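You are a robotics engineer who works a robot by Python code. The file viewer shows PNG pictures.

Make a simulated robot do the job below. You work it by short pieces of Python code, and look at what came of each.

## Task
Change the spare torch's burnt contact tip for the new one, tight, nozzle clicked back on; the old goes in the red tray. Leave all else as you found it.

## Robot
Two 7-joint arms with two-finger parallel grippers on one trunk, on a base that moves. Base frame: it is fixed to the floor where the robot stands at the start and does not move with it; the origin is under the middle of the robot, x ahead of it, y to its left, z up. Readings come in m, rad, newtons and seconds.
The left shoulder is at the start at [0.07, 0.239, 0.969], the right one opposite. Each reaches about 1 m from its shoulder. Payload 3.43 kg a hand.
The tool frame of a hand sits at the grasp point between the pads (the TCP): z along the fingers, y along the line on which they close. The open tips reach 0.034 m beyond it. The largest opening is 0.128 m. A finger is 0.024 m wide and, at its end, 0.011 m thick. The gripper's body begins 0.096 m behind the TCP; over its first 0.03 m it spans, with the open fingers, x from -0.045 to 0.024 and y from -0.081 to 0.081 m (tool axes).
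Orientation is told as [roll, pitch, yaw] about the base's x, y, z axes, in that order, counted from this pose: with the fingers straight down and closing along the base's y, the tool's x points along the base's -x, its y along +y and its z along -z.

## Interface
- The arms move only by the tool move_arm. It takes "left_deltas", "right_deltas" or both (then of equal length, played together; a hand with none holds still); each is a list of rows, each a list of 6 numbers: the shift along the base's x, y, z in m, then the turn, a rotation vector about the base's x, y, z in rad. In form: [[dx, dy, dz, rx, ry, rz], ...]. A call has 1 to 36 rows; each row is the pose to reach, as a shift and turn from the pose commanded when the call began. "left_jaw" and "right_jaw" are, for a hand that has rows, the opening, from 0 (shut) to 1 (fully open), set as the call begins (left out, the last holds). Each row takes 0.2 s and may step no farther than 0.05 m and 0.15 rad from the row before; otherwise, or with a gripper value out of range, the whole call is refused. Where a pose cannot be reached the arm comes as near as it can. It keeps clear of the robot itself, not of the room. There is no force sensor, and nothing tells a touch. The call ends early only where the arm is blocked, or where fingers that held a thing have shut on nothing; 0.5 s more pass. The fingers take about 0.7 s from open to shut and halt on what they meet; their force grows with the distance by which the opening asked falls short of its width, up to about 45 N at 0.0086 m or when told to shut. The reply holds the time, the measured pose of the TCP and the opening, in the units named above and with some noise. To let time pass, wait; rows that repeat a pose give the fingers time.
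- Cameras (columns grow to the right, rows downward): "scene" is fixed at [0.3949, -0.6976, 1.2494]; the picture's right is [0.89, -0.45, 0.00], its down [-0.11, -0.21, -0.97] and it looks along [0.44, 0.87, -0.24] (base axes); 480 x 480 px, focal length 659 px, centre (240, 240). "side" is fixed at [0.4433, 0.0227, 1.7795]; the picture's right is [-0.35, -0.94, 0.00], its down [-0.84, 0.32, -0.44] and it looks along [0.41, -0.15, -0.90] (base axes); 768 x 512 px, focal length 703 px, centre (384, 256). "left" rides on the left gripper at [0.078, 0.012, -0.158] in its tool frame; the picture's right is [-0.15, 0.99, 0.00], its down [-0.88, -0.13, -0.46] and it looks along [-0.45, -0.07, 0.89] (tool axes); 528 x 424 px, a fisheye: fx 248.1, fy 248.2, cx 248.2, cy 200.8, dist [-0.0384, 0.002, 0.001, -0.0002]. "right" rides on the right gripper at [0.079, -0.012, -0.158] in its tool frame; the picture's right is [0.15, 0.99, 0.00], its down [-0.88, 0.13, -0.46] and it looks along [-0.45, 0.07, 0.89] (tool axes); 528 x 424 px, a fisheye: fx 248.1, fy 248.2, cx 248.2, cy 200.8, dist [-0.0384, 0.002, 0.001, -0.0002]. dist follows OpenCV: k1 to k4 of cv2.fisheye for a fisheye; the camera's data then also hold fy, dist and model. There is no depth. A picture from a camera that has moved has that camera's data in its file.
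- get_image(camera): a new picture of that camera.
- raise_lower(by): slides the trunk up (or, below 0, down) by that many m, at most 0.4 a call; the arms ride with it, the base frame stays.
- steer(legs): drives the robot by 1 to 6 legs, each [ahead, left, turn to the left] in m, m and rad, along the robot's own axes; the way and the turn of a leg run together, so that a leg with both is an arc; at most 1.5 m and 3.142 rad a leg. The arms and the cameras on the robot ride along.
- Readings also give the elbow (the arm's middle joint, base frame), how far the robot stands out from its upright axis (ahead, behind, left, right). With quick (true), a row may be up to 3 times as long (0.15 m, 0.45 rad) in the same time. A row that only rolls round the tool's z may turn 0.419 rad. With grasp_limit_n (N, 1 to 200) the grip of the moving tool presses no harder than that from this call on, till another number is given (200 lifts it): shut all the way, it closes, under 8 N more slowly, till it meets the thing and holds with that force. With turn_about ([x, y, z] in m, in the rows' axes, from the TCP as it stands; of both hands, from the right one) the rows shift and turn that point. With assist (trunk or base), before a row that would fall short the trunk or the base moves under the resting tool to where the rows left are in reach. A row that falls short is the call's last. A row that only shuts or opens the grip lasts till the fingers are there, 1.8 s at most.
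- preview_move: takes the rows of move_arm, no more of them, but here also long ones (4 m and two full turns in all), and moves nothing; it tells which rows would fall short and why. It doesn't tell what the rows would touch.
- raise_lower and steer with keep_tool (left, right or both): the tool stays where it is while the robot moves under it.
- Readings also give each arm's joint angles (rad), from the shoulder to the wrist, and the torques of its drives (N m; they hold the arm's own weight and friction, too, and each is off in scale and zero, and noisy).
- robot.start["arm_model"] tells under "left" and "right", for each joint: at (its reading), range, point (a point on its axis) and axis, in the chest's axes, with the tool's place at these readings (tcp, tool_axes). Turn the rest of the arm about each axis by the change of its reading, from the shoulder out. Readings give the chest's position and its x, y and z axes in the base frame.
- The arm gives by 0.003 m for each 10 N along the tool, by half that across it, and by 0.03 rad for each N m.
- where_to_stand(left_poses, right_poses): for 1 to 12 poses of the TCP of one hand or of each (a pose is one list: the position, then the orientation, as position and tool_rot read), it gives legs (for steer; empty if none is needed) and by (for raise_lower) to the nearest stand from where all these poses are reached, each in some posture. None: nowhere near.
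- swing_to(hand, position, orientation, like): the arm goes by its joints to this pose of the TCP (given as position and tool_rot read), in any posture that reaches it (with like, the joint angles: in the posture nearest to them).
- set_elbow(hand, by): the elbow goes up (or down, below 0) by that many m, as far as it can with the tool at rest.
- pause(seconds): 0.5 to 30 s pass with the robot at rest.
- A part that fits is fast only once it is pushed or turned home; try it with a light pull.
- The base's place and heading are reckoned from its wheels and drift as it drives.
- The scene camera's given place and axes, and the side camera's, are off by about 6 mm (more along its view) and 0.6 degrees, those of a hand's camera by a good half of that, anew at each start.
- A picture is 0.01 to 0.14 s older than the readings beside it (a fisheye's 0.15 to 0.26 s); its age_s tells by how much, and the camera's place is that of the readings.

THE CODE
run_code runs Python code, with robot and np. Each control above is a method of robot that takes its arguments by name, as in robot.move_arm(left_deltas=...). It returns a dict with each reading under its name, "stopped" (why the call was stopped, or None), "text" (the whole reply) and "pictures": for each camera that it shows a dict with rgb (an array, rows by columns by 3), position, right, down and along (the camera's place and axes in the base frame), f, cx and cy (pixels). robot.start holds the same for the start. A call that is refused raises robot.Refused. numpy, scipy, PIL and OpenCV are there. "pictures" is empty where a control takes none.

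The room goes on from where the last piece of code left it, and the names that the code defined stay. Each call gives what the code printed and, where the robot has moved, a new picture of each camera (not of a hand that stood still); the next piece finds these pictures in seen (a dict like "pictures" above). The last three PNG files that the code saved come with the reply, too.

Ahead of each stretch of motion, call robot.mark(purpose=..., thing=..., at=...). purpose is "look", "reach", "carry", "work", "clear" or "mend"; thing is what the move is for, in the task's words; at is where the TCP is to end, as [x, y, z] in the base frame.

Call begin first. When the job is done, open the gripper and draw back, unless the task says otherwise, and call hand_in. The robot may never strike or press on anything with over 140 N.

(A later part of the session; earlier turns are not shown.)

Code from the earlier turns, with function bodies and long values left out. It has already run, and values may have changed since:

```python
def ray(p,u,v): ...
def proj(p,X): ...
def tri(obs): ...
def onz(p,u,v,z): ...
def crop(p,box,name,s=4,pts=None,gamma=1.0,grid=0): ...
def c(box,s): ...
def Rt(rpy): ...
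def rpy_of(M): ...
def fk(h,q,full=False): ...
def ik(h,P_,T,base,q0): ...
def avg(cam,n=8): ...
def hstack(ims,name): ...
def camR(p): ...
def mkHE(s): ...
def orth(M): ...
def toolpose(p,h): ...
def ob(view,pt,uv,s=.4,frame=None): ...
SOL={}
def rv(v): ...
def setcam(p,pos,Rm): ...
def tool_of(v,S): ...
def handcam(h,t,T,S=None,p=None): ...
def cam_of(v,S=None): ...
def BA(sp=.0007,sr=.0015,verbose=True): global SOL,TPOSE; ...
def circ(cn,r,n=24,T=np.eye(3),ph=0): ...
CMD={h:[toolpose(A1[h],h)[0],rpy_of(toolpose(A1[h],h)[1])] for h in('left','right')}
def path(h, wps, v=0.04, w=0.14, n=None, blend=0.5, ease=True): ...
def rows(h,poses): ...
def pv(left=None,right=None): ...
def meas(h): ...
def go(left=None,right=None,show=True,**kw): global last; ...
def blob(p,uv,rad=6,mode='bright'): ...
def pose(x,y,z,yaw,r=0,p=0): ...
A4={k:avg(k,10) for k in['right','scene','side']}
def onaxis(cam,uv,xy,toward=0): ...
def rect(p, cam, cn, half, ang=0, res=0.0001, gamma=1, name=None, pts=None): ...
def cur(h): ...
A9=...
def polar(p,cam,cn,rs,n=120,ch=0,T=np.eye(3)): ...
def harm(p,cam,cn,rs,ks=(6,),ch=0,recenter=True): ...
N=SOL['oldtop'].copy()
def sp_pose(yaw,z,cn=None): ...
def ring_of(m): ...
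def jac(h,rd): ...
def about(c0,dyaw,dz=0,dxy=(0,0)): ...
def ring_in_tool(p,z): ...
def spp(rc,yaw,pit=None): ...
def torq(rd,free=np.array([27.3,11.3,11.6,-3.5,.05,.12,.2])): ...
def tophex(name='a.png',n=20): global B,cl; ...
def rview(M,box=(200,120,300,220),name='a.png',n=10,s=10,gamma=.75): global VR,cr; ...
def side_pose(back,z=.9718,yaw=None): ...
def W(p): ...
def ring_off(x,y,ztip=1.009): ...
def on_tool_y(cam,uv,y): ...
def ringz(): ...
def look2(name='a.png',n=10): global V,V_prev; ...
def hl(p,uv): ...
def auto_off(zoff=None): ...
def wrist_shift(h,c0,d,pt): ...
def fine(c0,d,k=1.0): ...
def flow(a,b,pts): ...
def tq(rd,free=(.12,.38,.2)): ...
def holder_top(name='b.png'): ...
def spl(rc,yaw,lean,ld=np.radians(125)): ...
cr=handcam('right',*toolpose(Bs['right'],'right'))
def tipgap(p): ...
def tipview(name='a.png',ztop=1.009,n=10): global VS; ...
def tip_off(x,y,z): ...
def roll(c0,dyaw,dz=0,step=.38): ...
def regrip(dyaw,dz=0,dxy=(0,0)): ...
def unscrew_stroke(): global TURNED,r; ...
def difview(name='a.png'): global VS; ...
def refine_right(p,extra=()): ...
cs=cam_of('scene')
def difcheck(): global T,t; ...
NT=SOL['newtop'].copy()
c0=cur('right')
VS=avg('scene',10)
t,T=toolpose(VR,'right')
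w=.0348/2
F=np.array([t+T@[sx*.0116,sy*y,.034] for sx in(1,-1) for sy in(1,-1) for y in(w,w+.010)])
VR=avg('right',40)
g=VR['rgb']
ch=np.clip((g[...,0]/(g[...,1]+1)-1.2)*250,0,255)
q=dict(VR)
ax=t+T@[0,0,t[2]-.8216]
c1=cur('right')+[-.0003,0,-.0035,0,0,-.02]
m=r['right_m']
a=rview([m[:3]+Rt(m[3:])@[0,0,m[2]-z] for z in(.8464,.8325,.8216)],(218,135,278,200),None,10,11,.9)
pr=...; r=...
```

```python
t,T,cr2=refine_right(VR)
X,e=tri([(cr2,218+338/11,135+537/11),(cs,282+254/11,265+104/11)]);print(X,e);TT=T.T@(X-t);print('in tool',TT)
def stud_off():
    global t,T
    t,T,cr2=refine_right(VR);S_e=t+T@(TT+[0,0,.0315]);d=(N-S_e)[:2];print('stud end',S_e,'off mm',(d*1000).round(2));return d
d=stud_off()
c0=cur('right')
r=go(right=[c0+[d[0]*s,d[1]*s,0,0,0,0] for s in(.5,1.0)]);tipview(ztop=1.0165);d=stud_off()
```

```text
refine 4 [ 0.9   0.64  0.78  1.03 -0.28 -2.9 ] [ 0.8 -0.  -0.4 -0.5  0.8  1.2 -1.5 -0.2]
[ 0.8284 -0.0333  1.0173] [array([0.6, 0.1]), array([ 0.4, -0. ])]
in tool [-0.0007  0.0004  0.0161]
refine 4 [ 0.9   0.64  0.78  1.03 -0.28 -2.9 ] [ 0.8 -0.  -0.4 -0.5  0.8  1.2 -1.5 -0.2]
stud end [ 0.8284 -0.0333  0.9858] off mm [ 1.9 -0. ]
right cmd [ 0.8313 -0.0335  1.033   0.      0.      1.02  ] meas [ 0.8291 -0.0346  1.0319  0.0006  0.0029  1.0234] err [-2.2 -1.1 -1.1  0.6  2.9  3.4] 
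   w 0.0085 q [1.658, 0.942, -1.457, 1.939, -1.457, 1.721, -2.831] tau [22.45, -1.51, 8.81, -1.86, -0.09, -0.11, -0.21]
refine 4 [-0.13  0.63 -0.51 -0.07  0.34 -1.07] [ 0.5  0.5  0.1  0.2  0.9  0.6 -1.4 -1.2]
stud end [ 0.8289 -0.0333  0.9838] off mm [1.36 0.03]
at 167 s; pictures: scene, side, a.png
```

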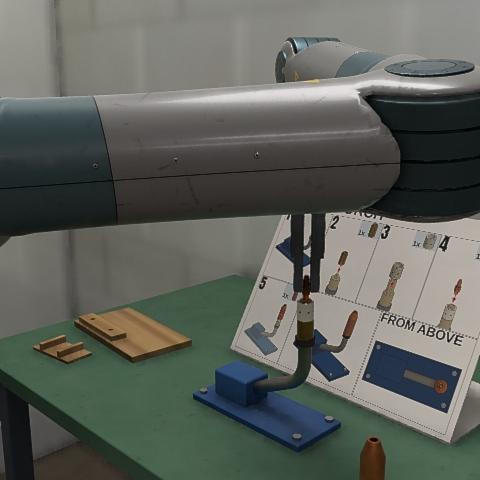

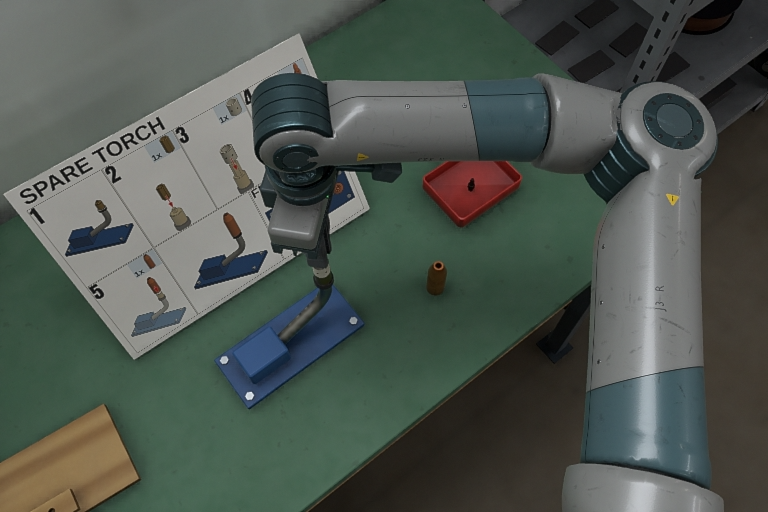

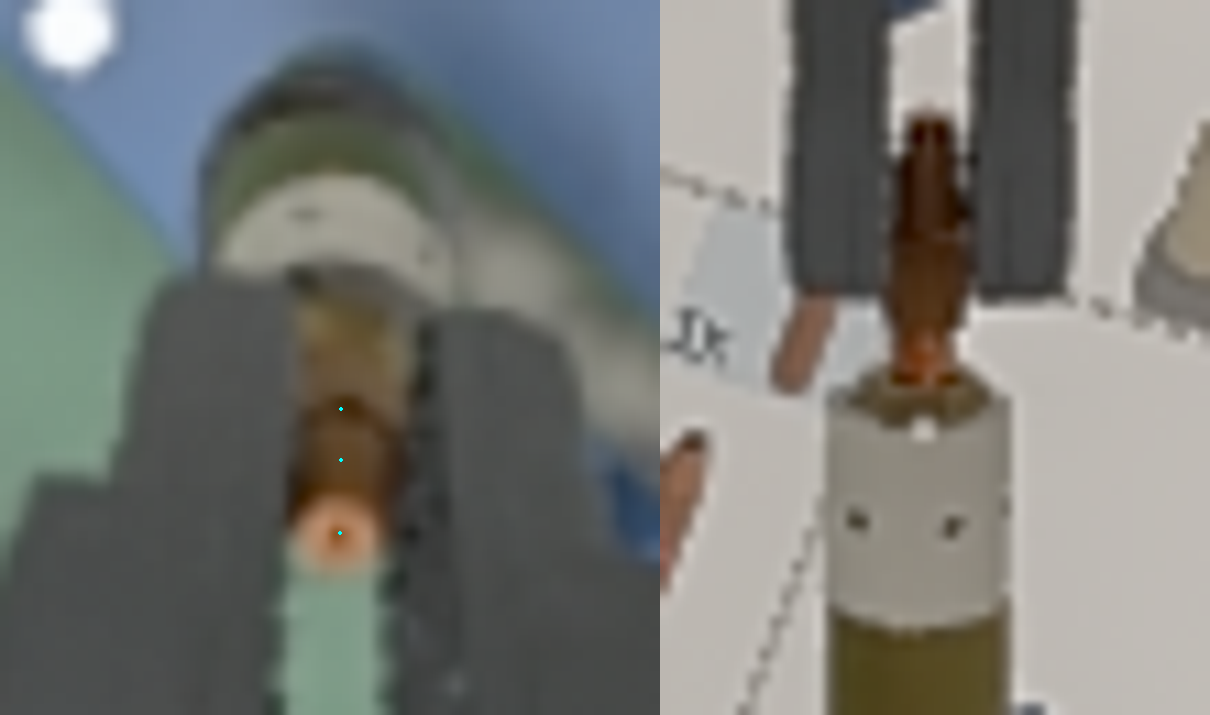

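```python
robot.mark(purpose='work',thing='new contact tip',at=[N[0],N[1],1.025])
c0=cur('right')
r=go(right=[c0+[0,0,-z,0,0,0] for z in(.0015,.003,.004)]);tipview('b.png',ztop=1.013)
def tiptop(p):
    g=p['rgb'].mean(2)[270:286,305:308].mean(1);bg=g[:2].mean();fg=g[-3:].mean();v=270+np.clip((g-fg)/(bg-fg),0,1).sum();return round(onaxis(cs,(306.5,v),N,-.0025)[2],4)
print('tip top z',tiptop(VS),'old at home',tiptop(A4['scene']),tiptop(A9['scene']))
```

```text
right cmd [ 0.8313 -0.0335  1.029   0.      0.      1.02  ] meas [ 0.8305 -0.0338  1.0305  0.0007  0.0026  1.024 ] err [-0.8 -0.2  1.5  0.7  2.6  4. ] 
   w 0.0085 q [1.653, 0.941, -1.459, 1.936, -1.461, 1.719, -2.833] tau [21.53, -0.44, 8.4, -2.59, -0.56, -0.21, -0.25]
tip top z 1.0138 old at home 1.0088 1.0087
at 167 s; pictures: scene, side, b.png
```

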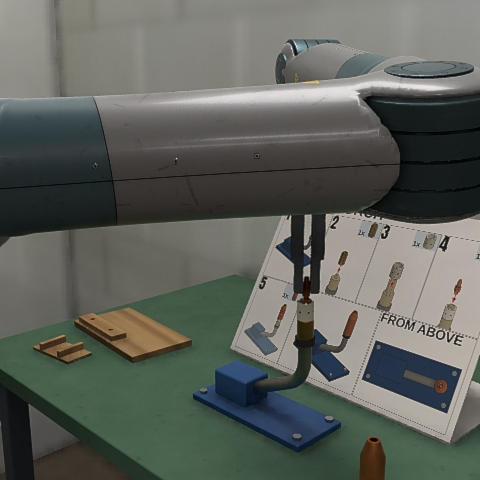

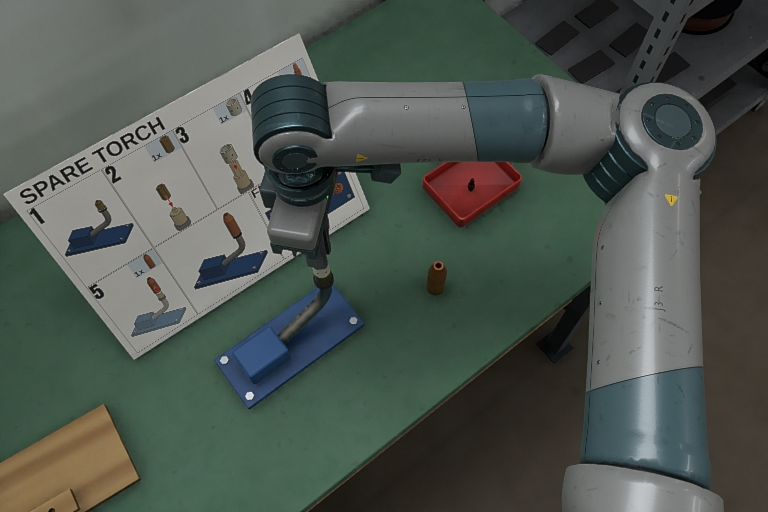

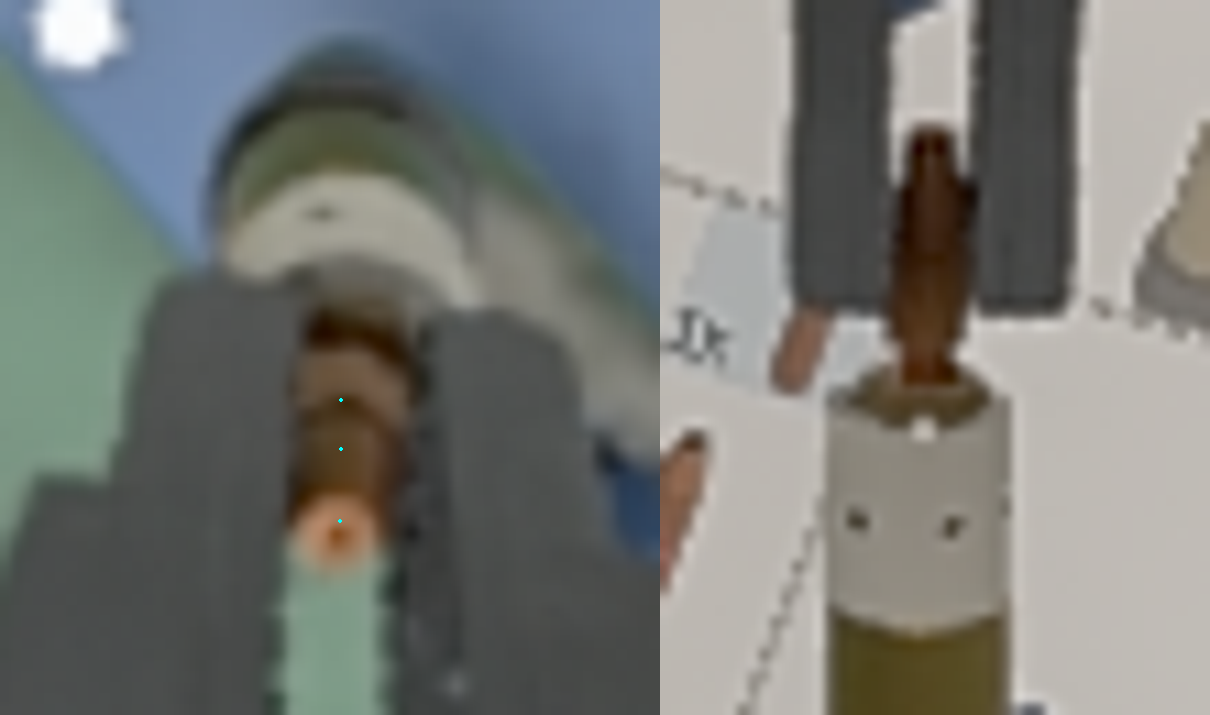

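```python
import inspect
robot.mark(purpose="work",thing="new contact tip",at=[0.8303,-0.0331,1.028])
c=cur('right');print(c)
P=roll(c,-np.pi,dz=-0.0006)
n=len(P)
for i,p in enumerate(P):
    p[:2]+= (np.array([0.8303,-0.0331])-c[:2])*min(1,(i+1)/4)
r=go(right=P)
tipview('a.png',1.013);print(tiptop(VS))
```

```text
[ 0.8313 -0.0335  1.029   0.      0.      1.02  ]
right cmd [ 0.8303 -0.0331  1.0284  0.      0.     -2.1216] meas [ 0.8304 -0.0334  1.0298 -0.0009 -0.0014 -2.1205] err [ 0.1 -0.3  1.4 -0.9 -1.4  1.1] 
   w 0.0085 q [1.719, 0.942, -1.562, 1.936, -1.443, 1.662, 0.305] tau [21.52, -1.67, 7.61, -2.27, -0.56, -0.41, -0.17]
1.0131
at 170 s; pictures: scene, right, side, a.png
```

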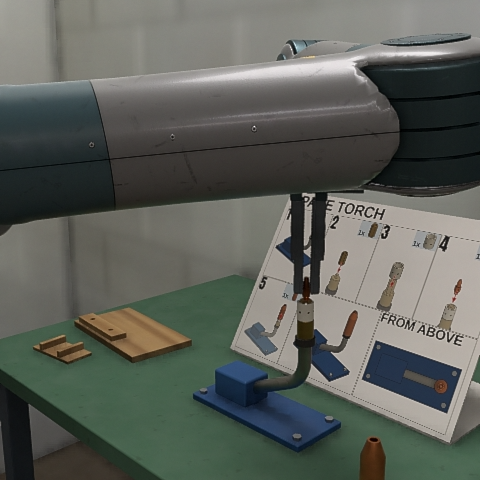

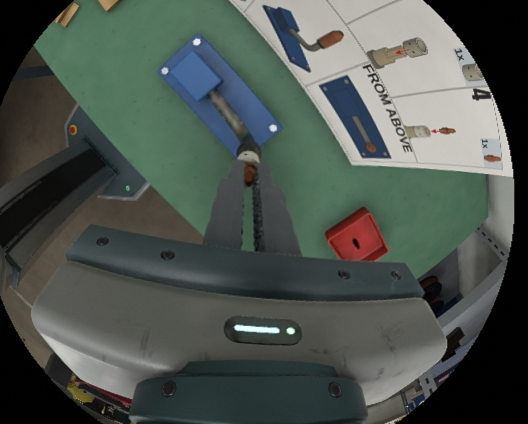

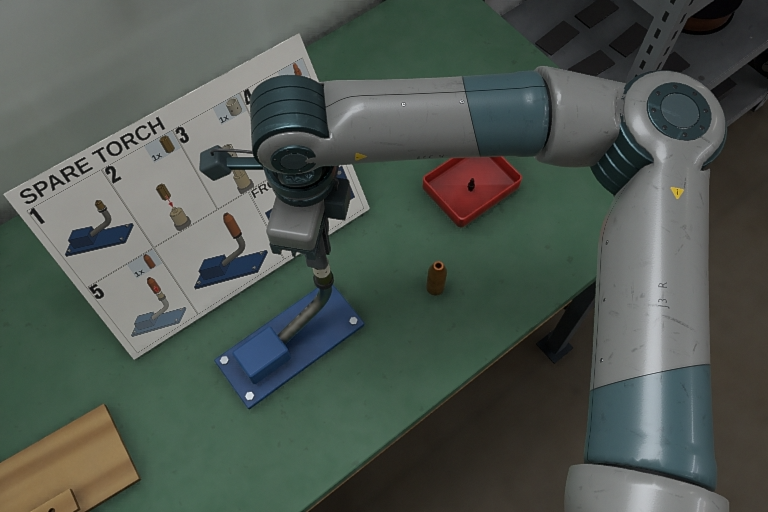

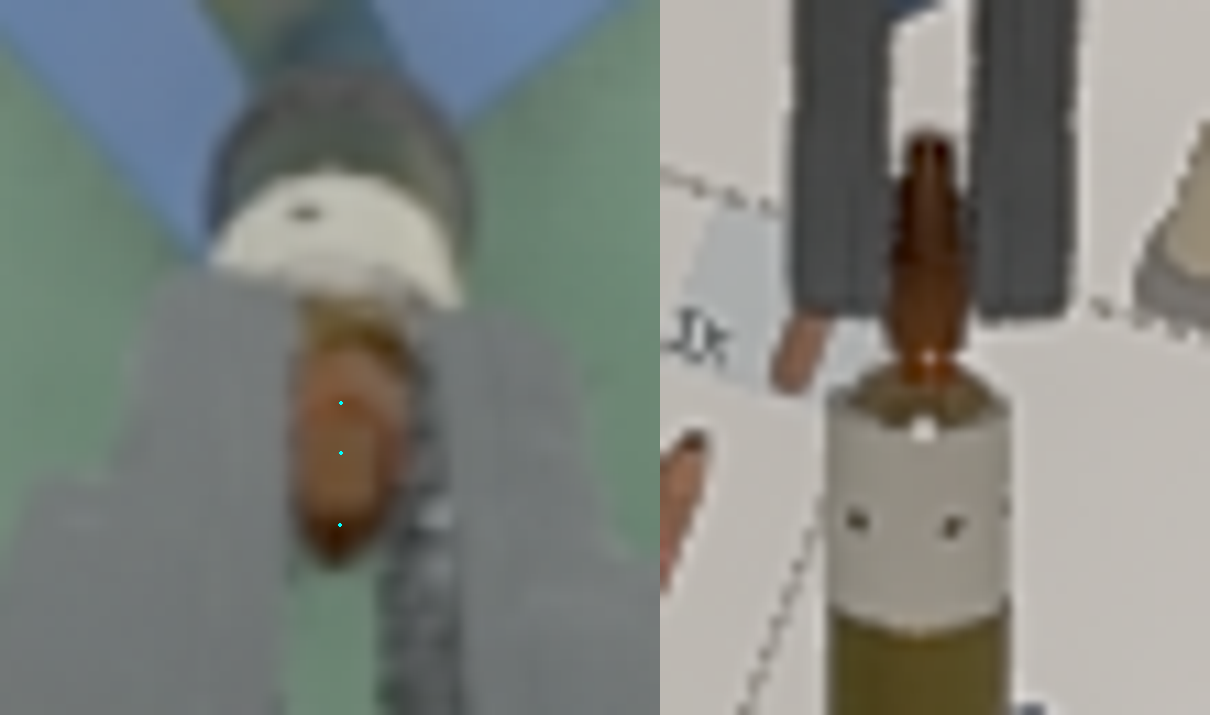

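```python
r=go(right=roll(cur('right'),-np.radians(120),dz=-0.0004))
tipview('a.png',1.0128);VR0,VS0=VR,VS
print(np.mean([meas('right') for _ in range(10)],0))
```

```text
right cmd [ 0.8303 -0.0331  1.028   0.      0.     -4.216 ] meas [ 0.8317 -0.0347  1.0294 -0.0008  0.0011 -4.2147] err [ 1.4 -1.6  1.4 -0.8  1.1  1.3] 
   w 0.0085 q [1.808, 0.942, -1.669, 1.937, -1.408, 1.606, 2.389] tau [21.12, -3.91, 7.57, -1.79, 0.14, -0.42, -0.16]
[ 0.8317 -0.0347  1.0294 -0.0008  0.0011 -4.2147]
at 172 s; pictures: scene, right, side, a.png
```

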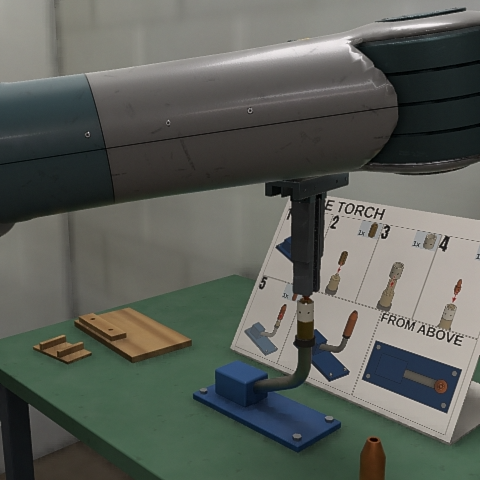

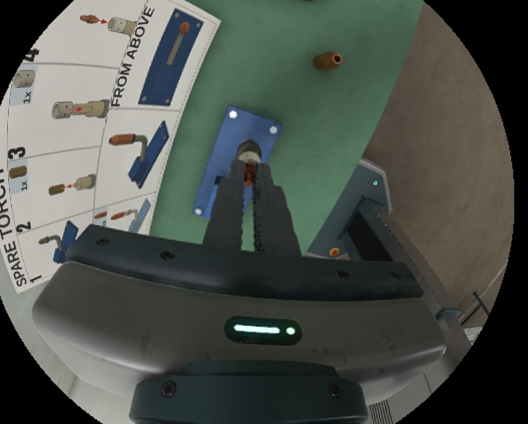

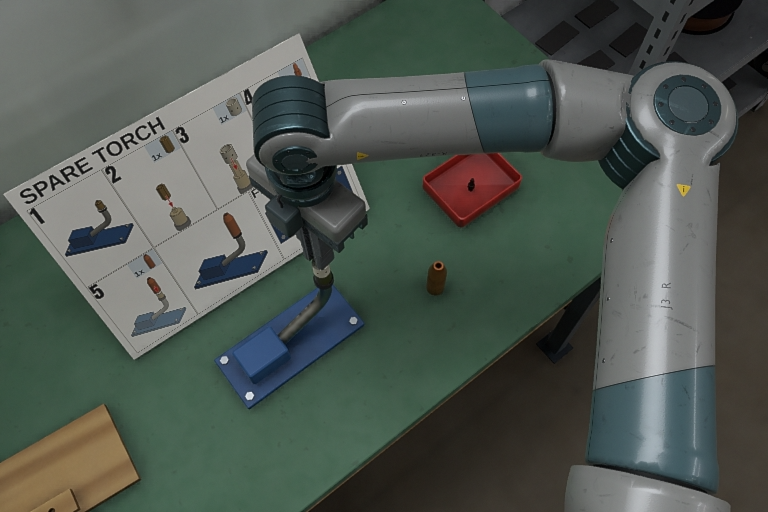

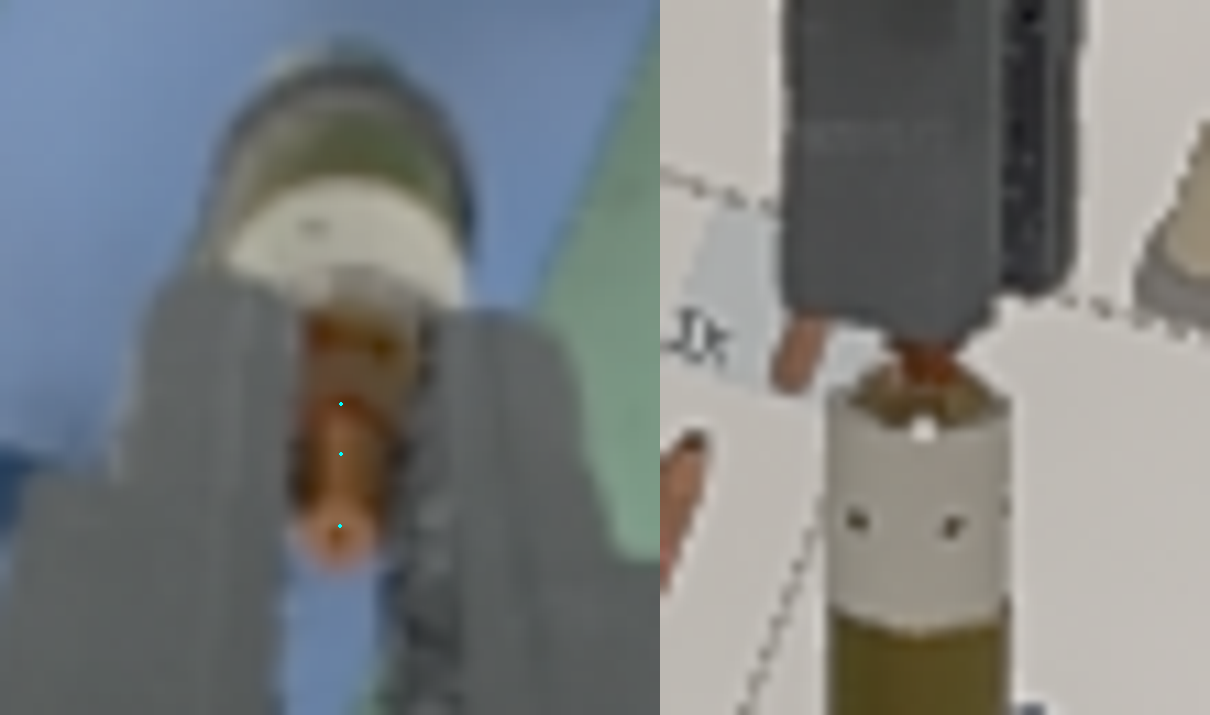

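```python
c=cur('right');p=c.copy();p[2]+=0.0035
r=go(right=[(c+p)/2,p])
tipview('a.png',1.0128)
hstack([crop(VS0,(282,265,332,330),None,11,gamma=.65),crop(VS,(282,265,332,330),None,11,gamma=.65)],'b.png')
import cv2
def shift_box(a,b,box):
    x0,y0,x1,y1=box
    A=a['rgb'].mean(2)[y0:y1,x0:x1].astype(np.float32);B=b['rgb'].mean(2)[y0:y1,x0:x1].astype(np.float32)
    M=np.eye(2,3,dtype=np.float32)
    cc,M=cv2.findTransformECC(A,B,M,cv2.MOTION_TRANSLATION,(3,100,1e-6),None,1);return M[:,2].round(2)
print(shift_box(VS0,VS,(260,175,352,200)))
```

```text
right cmd [ 0.8303 -0.0331  1.0315  0.      0.     -4.216 ] meas [ 0.8319 -0.0341  1.0292  0.0017 -0.0012 -4.2147] err [ 1.6 -1.  -2.3  1.7 -1.2  1.2] 
   w 0.0085 q [1.81, 0.942, -1.67, 1.936, -1.405, 1.607, 2.389] tau [25.62, -3.71, 10.39, -3.43, -0.43, -0.27, -0.17]
[ 0.35 -0.13]
at 173 s; pictures: scene, side, a.png, b.png
```

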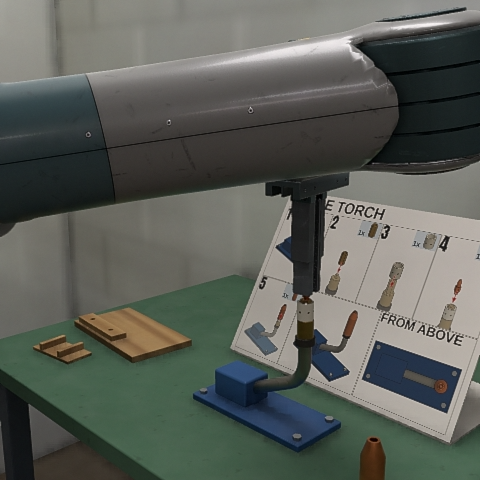

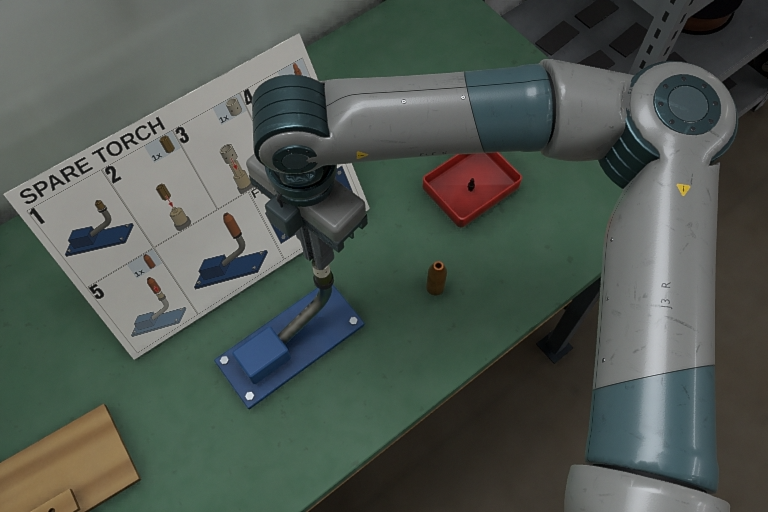

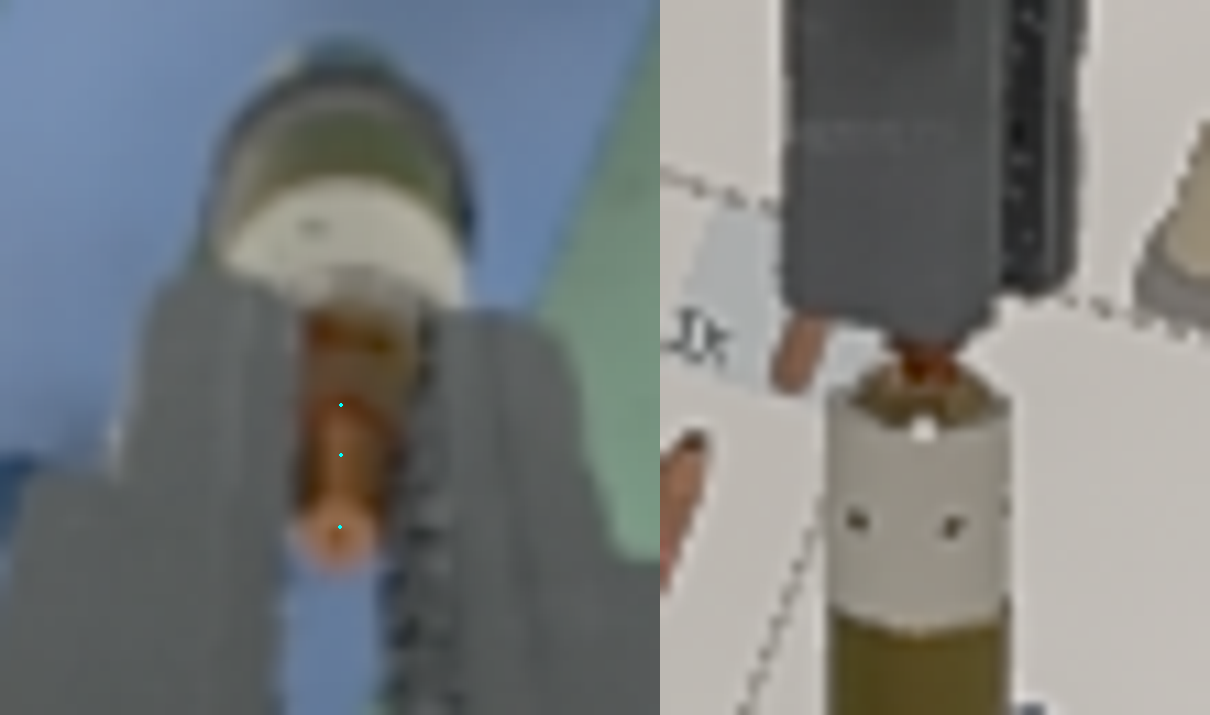

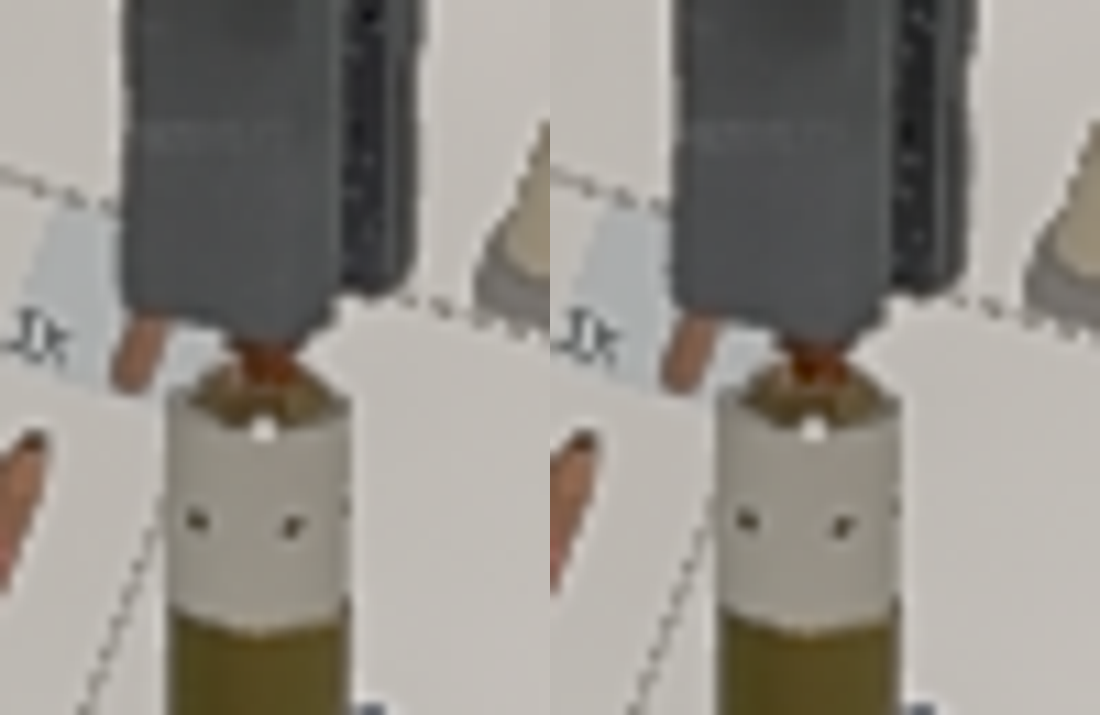

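```python
def regrip(z,xy=(0.8301,-0.0331),yaw=1.02):
    c=cur('right');c[2]=z
    go(right=[c,c],right_jaw=.17,show=False)
    P=roll(c,yaw-c[5],step=.41)
    for i,p in enumerate(P):p[:2]+=(np.array(xy)-c[:2])*min(1,(i+1)/4)
    r=go(right=P);return r
r=regrip(1.0288)
tipview('a.png',1.0128);print(tiptop(VS))
```

```text
right cmd [ 0.8301 -0.0331  1.0288  0.      0.      1.02  ] meas [ 0.8305 -0.0332  1.0275  0.0022  0.0005  1.0209] err [ 0.4 -0.1 -1.3  2.2  0.5  0.9] 
   w 0.0216 q [1.625, 0.941, -1.44, 1.941, -1.477, 1.719, -2.826] tau [22.44, -0.99, 9.04, -1.57, -0.05, -0.01, -0.22]
1.0126
at 177 s; pictures: scene, right, side, a.png
```

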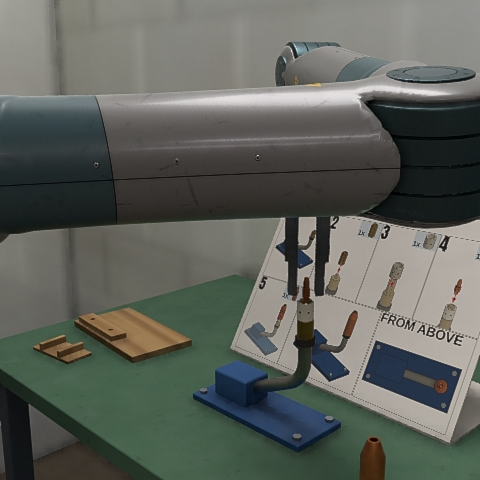

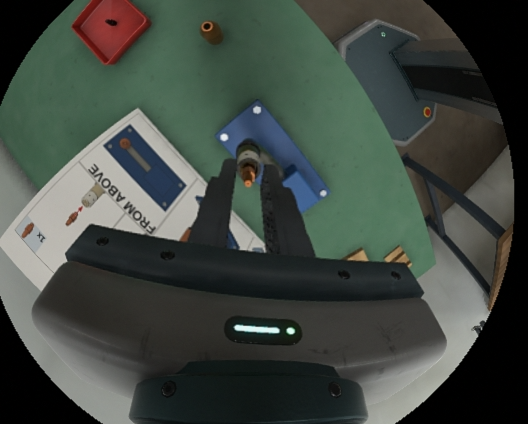

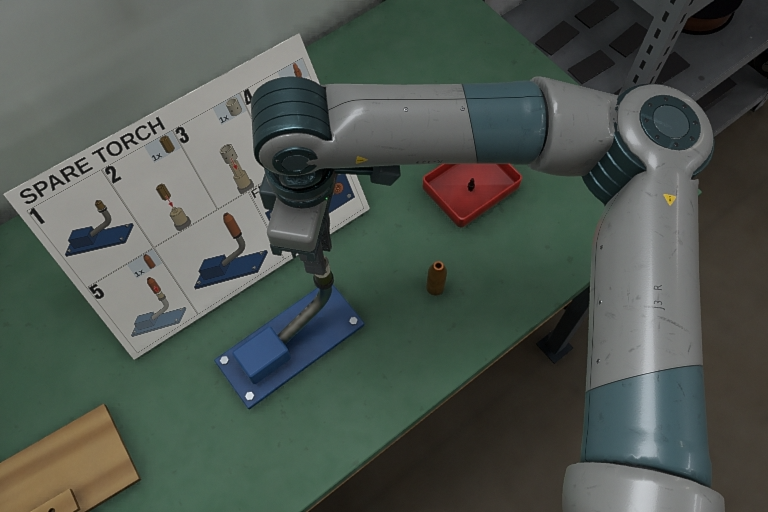

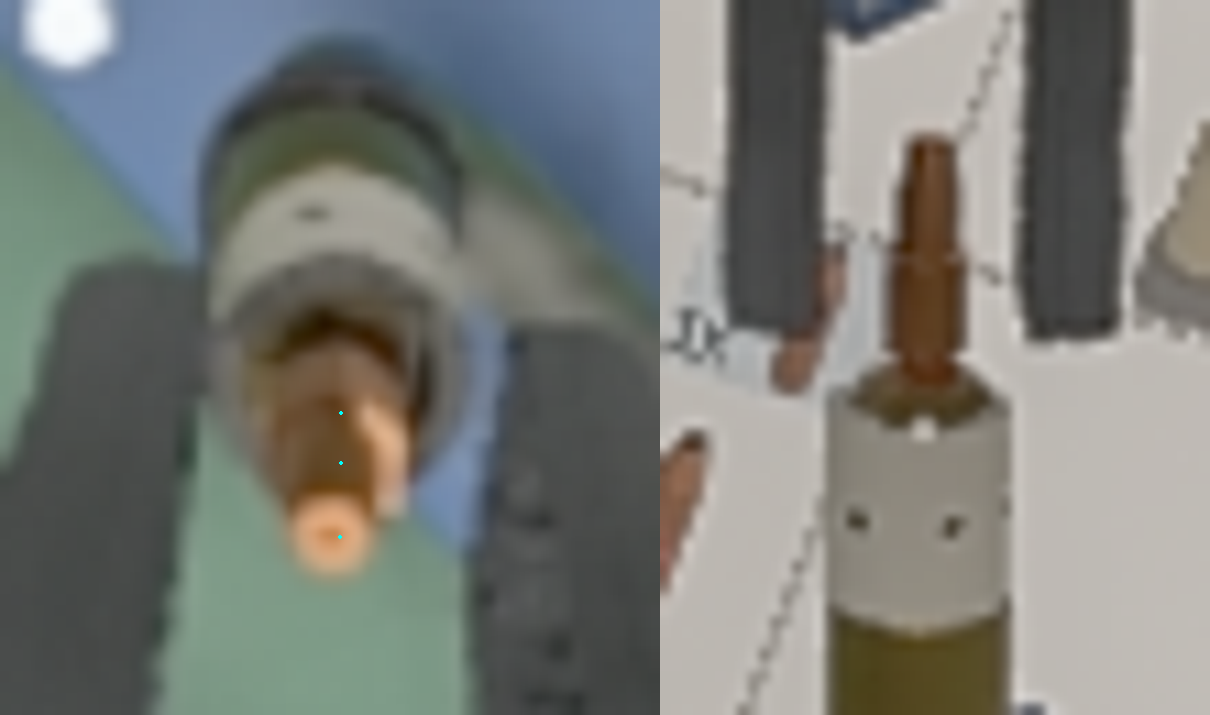

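```python
def stroke(deg=300):
    c=cur('right')
    go(right=[c],right_jaw=0,show=False)
    r=go(right=roll(c,-np.radians(deg),dz=-0.001*deg/360))
    return r
for k in range(2):
    r=stroke()
    if r['stopped'] or abs(r['right_joint torques'][6]+.18)>.15: print('torque!');break
    r=regrip(cur('right')[2])
    VS=avg('scene',10);print('TOP',tiptop(VS))
tipview('a.png',1.011)
```

```text
right cmd [ 0.8301 -0.0331  1.028   0.      0.     -4.216 ] meas [ 0.8306 -0.033   1.0263 -0.0021  0.0019 -4.2195] err [ 0.5  0.1 -1.6 -2.1  1.9 -3.6] 
   w 0.0086 q [1.78, 0.944, -1.646, 1.946, -1.426, 1.611, 2.405] tau [23.11, -3.81, 9.09, -0.98, 0.91, -0.17, -0.16]
right cmd [ 0.8301 -0.0331  1.028   0.      0.      1.02  ] meas [ 0.8299 -0.0334  1.0269 -0.0006  0.0056  1.0197] err [-0.2 -0.3 -1.1 -0.6  5.6 -0.3] 
   w 0.0217 q [1.656, 0.939, -1.468, 1.941, -1.463, 1.714, -2.822] tau [22.3, -1.68, 8.94, -1.84, 0.09, 0.02, -0.2]
TOP 1.0116
right cmd [ 0.8301 -0.0331  1.0271  0.      0.     -4.216 ] meas [ 0.8308 -0.0342  1.0269 -0.0034  0.0031 -4.22  ] err [ 0.7 -1.1 -0.2 -3.4  3.1 -4. ] 
   w 0.0088 q [1.805, 0.942, -1.672, 1.944, -1.415, 1.602, 2.403] tau [22.77, -4.5, 8.79, -1.07, 0.76, -0.36, -0.19]
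right cmd [ 0.8301 -0.0331  1.0271  0.      0.      1.02  ] meas [ 0.8304 -0.0321  1.0258  0.      0.0023  1.0226] err [ 0.3  1.  -1.3  0.   2.3  2.6] 
   w 0.0217 q [1.653, 0.939, -1.466, 1.941, -1.463, 1.712, -2.824] tau [22.55, -1.51, 8.88, -1.51, -0.03, -0.04, -0.25]
TOP 1.0108
at 194 s; pictures: scene, side, a.png
```

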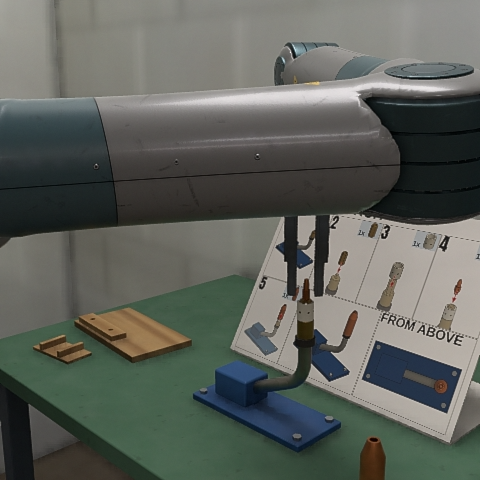

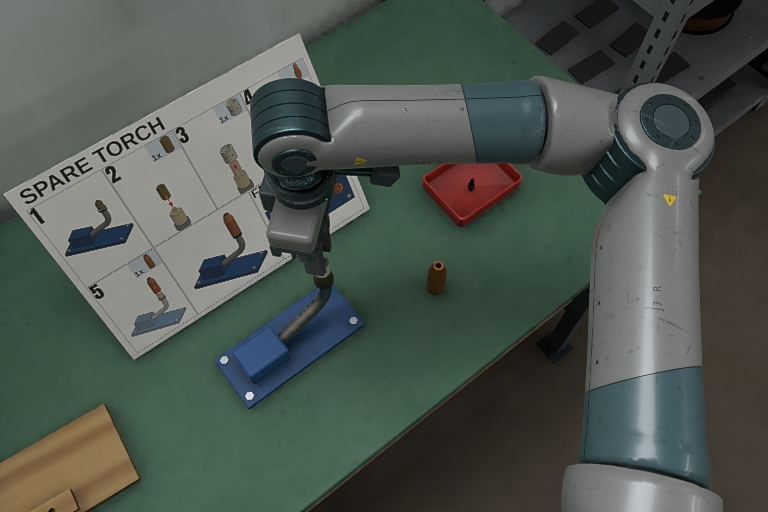

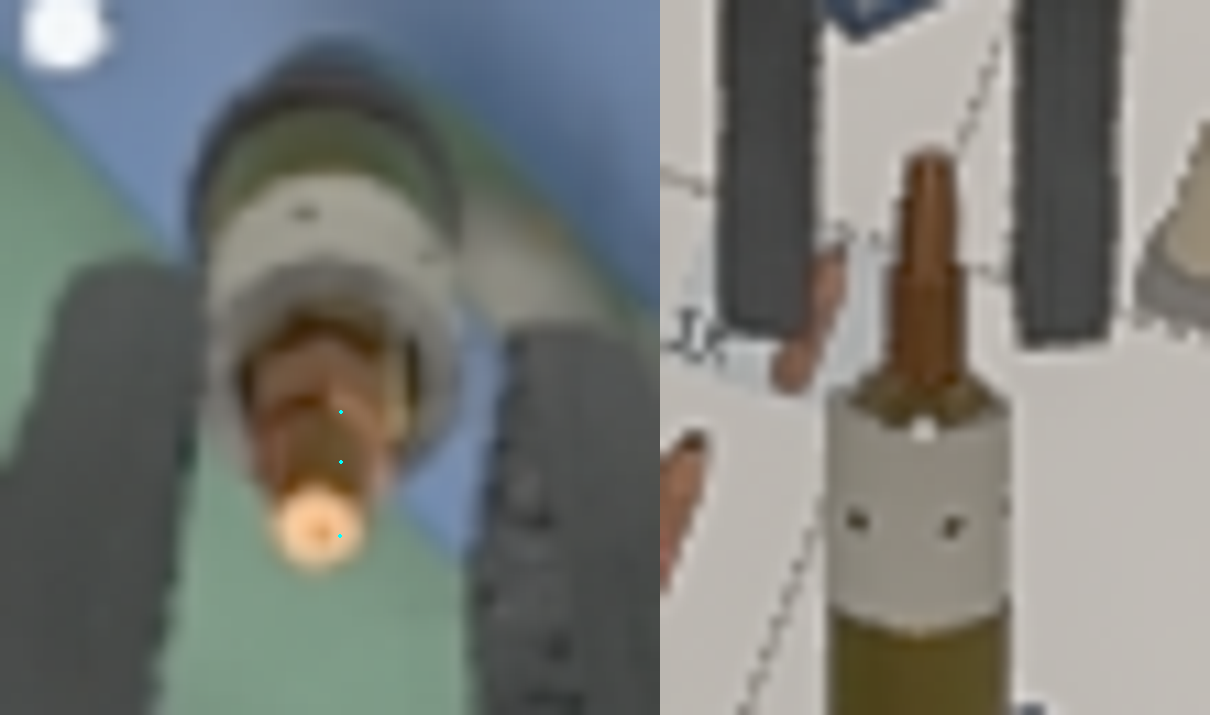

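```python
r=stroke()
if not(r['stopped'] or abs(r['right_joint torques'][6]+.18)>.15):
    r=regrip(cur('right')[2],xy=(0.8303,-0.0334))
    VS=avg('scene',10);print('TOP',tiptop(VS))
tipview('a.png',1.010)
```

```text
right cmd [ 0.8301 -0.0331  1.0263  0.      0.     -4.216 ] meas [ 0.8307 -0.0339  1.0265 -0.0029  0.0008 -4.2164] err [ 0.6 -0.8  0.2 -2.9  0.8 -0.4] 
   w 0.0088 q [1.787, 0.944, -1.649, 1.943, -1.421, 1.613, 2.4] tau [22.91, -3.56, 9.02, -0.77, 0.87, -0.22, -0.15]
right cmd [ 0.8303 -0.0334  1.0263  0.      0.      1.02  ] meas [ 0.8295 -0.0328  1.0263  0.0026  0.0065  1.0199] err [-0.8  0.6  0.   2.6  6.5 -0.1] 
   w 0.0219 q [1.656, 0.939, -1.475, 1.936, -1.463, 1.707, -2.827] tau [22.48, -1.45, 8.98, -2.09, -0.07, -0.04, -0.24]
TOP 1.0097
at 202 s; pictures: scene, side, a.png
```

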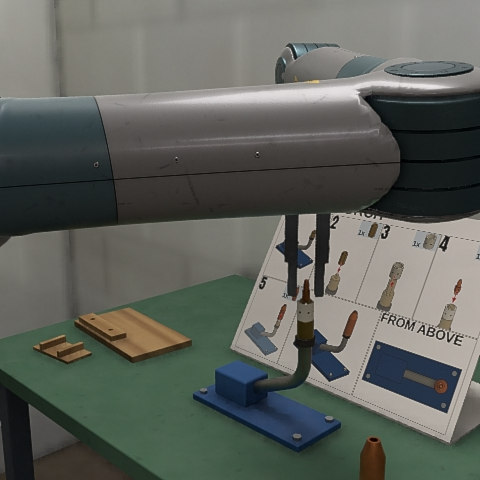

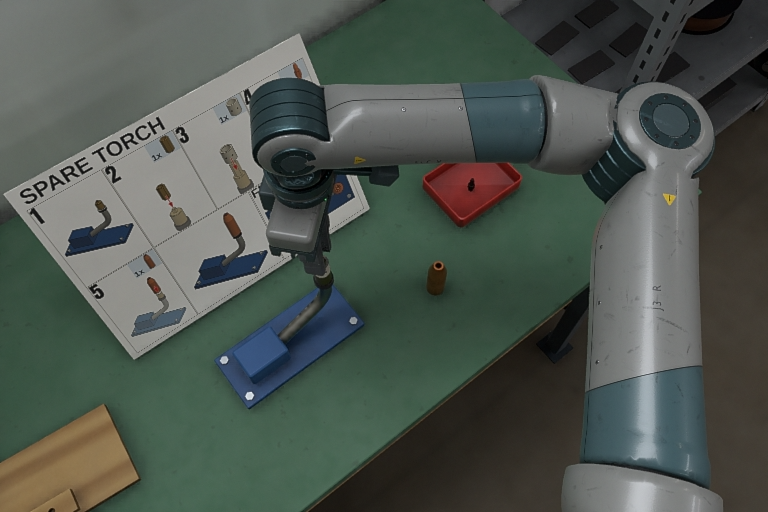

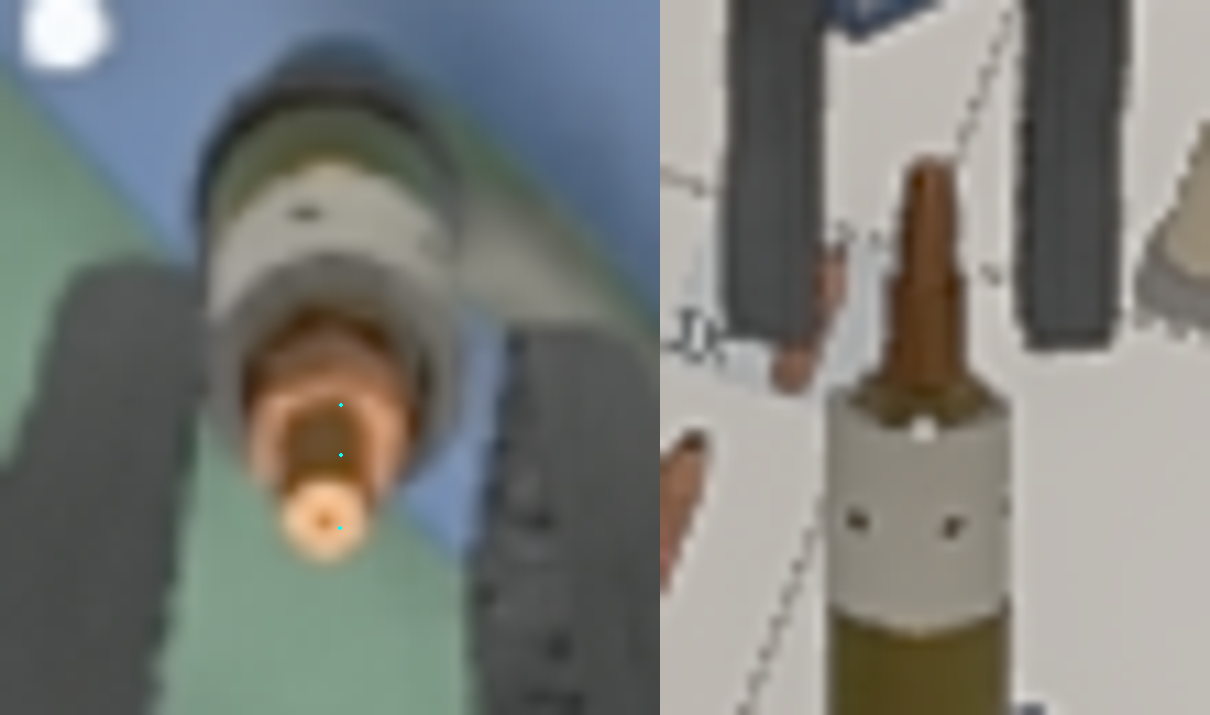

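```python
r=stroke(180)
VS=avg('scene',10);print('TOP',tiptop(VS))
def tight(r):return r['stopped'] or abs(r['right_joint torques'][6]+.17)>.13 or r['right_gripper_width']>.0092
while not tight(r) and cur('right')[5]>-4.2:
    r=go(right=roll(cur('right'),-np.radians(40),dz=-.0001))
tipview('a.png',1.009)
```

```text
right cmd [ 0.8303 -0.0334  1.0258  0.      0.     -2.1216] meas [ 0.8311 -0.0335  1.0258 -0.0004 -0.0052 -2.12  ] err [ 0.8 -0.1  0.  -0.4 -5.2  1.6] 
   w 0.0084 q [1.735, 0.942, -1.581, 1.939, -1.438, 1.655, 0.307] tau [22.72, -3.31, 10.44, -2.0, -0.22, -1.34, -0.16]
TOP 1.0089
right cmd [ 0.8303 -0.0334  1.0257  0.      0.     -2.8197] meas [ 0.8301 -0.0348  1.0258 -0.0021 -0.0019 -2.8151] err [-0.2 -1.4  0.1 -2.1 -1.9  4.6] 
   w 0.0084 q [1.744, 0.946, -1.599, 1.943, -1.435, 1.639, 1.002] tau [24.94, -2.73, 10.32, -2.11, -0.08, -0.86, -0.03]
at 207 s; pictures: scene, right, side, a.png
```

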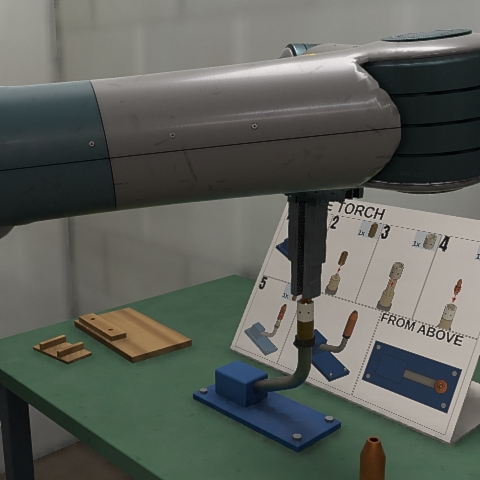

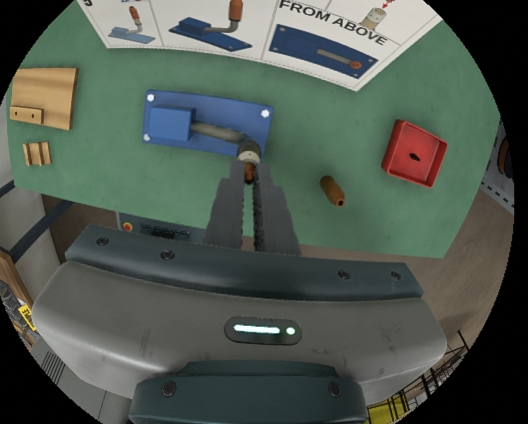

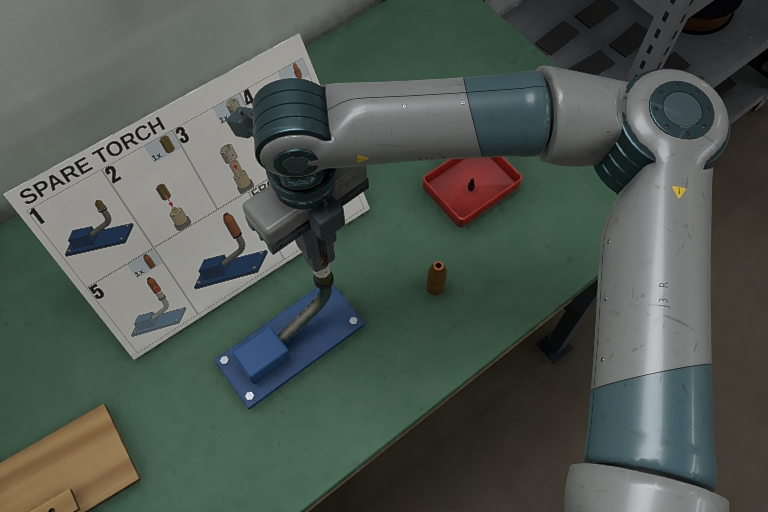

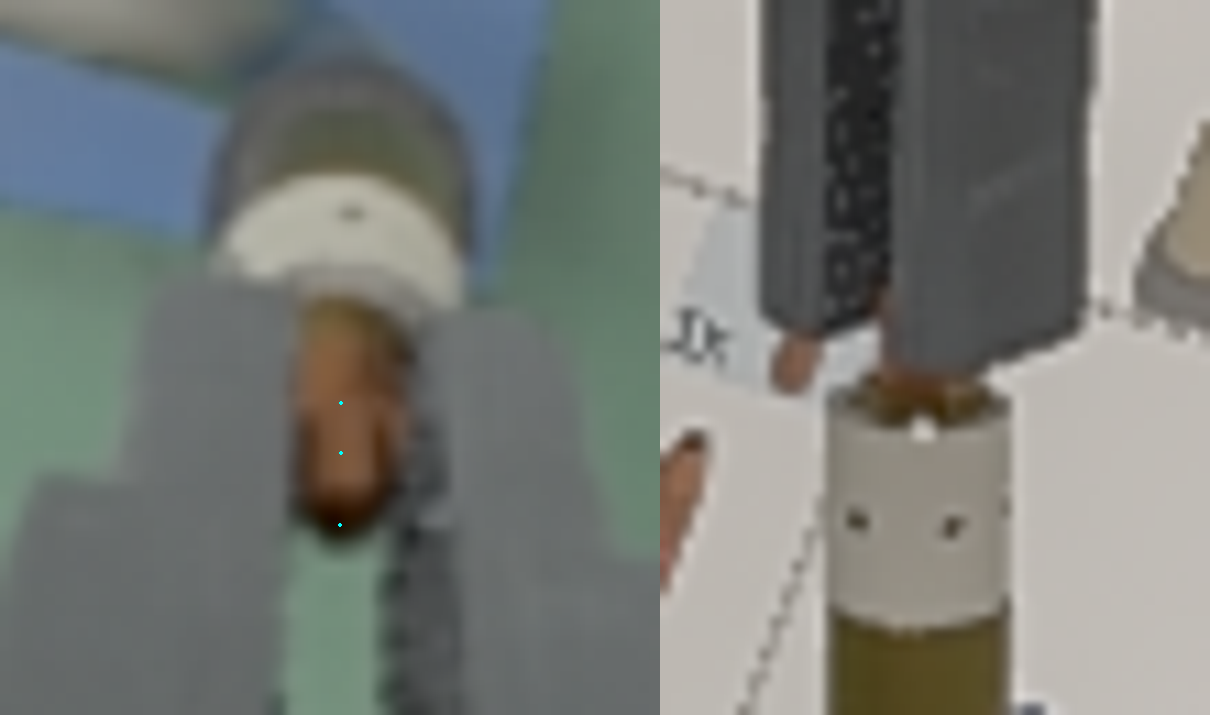

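```python
for k in range(6):
    c=cur('right');p=c.copy();p[5]-=np.radians(7)
    r=go(right=[p],show=False)
    t7=r['right_joint torques'][6]+.17
    print('yaw cmd %.1f meas %.1f  T %.2f  w %.4f'%(np.degrees(p[5]),np.degrees(r['right_m'][5]),t7,r['right_gripper_width']))
    if r['stopped'] or t7>.4 or r['right_gripper_width']>.0093:break
tipview('a.png',1.009)
```

```text
yaw cmd -168.6 meas -168.1  T 0.16  w 0.0084
yaw cmd -175.6 meas -174.8  T 0.26  w 0.0089
yaw cmd -182.6 meas -182.0  T 0.23  w 0.0086
yaw cmd -189.6 meas -188.8  T 0.19  w 0.0092
yaw cmd -196.6 meas -196.1  T 0.19  w 0.0097
at 210 s; pictures: scene, right, side, a.png
```

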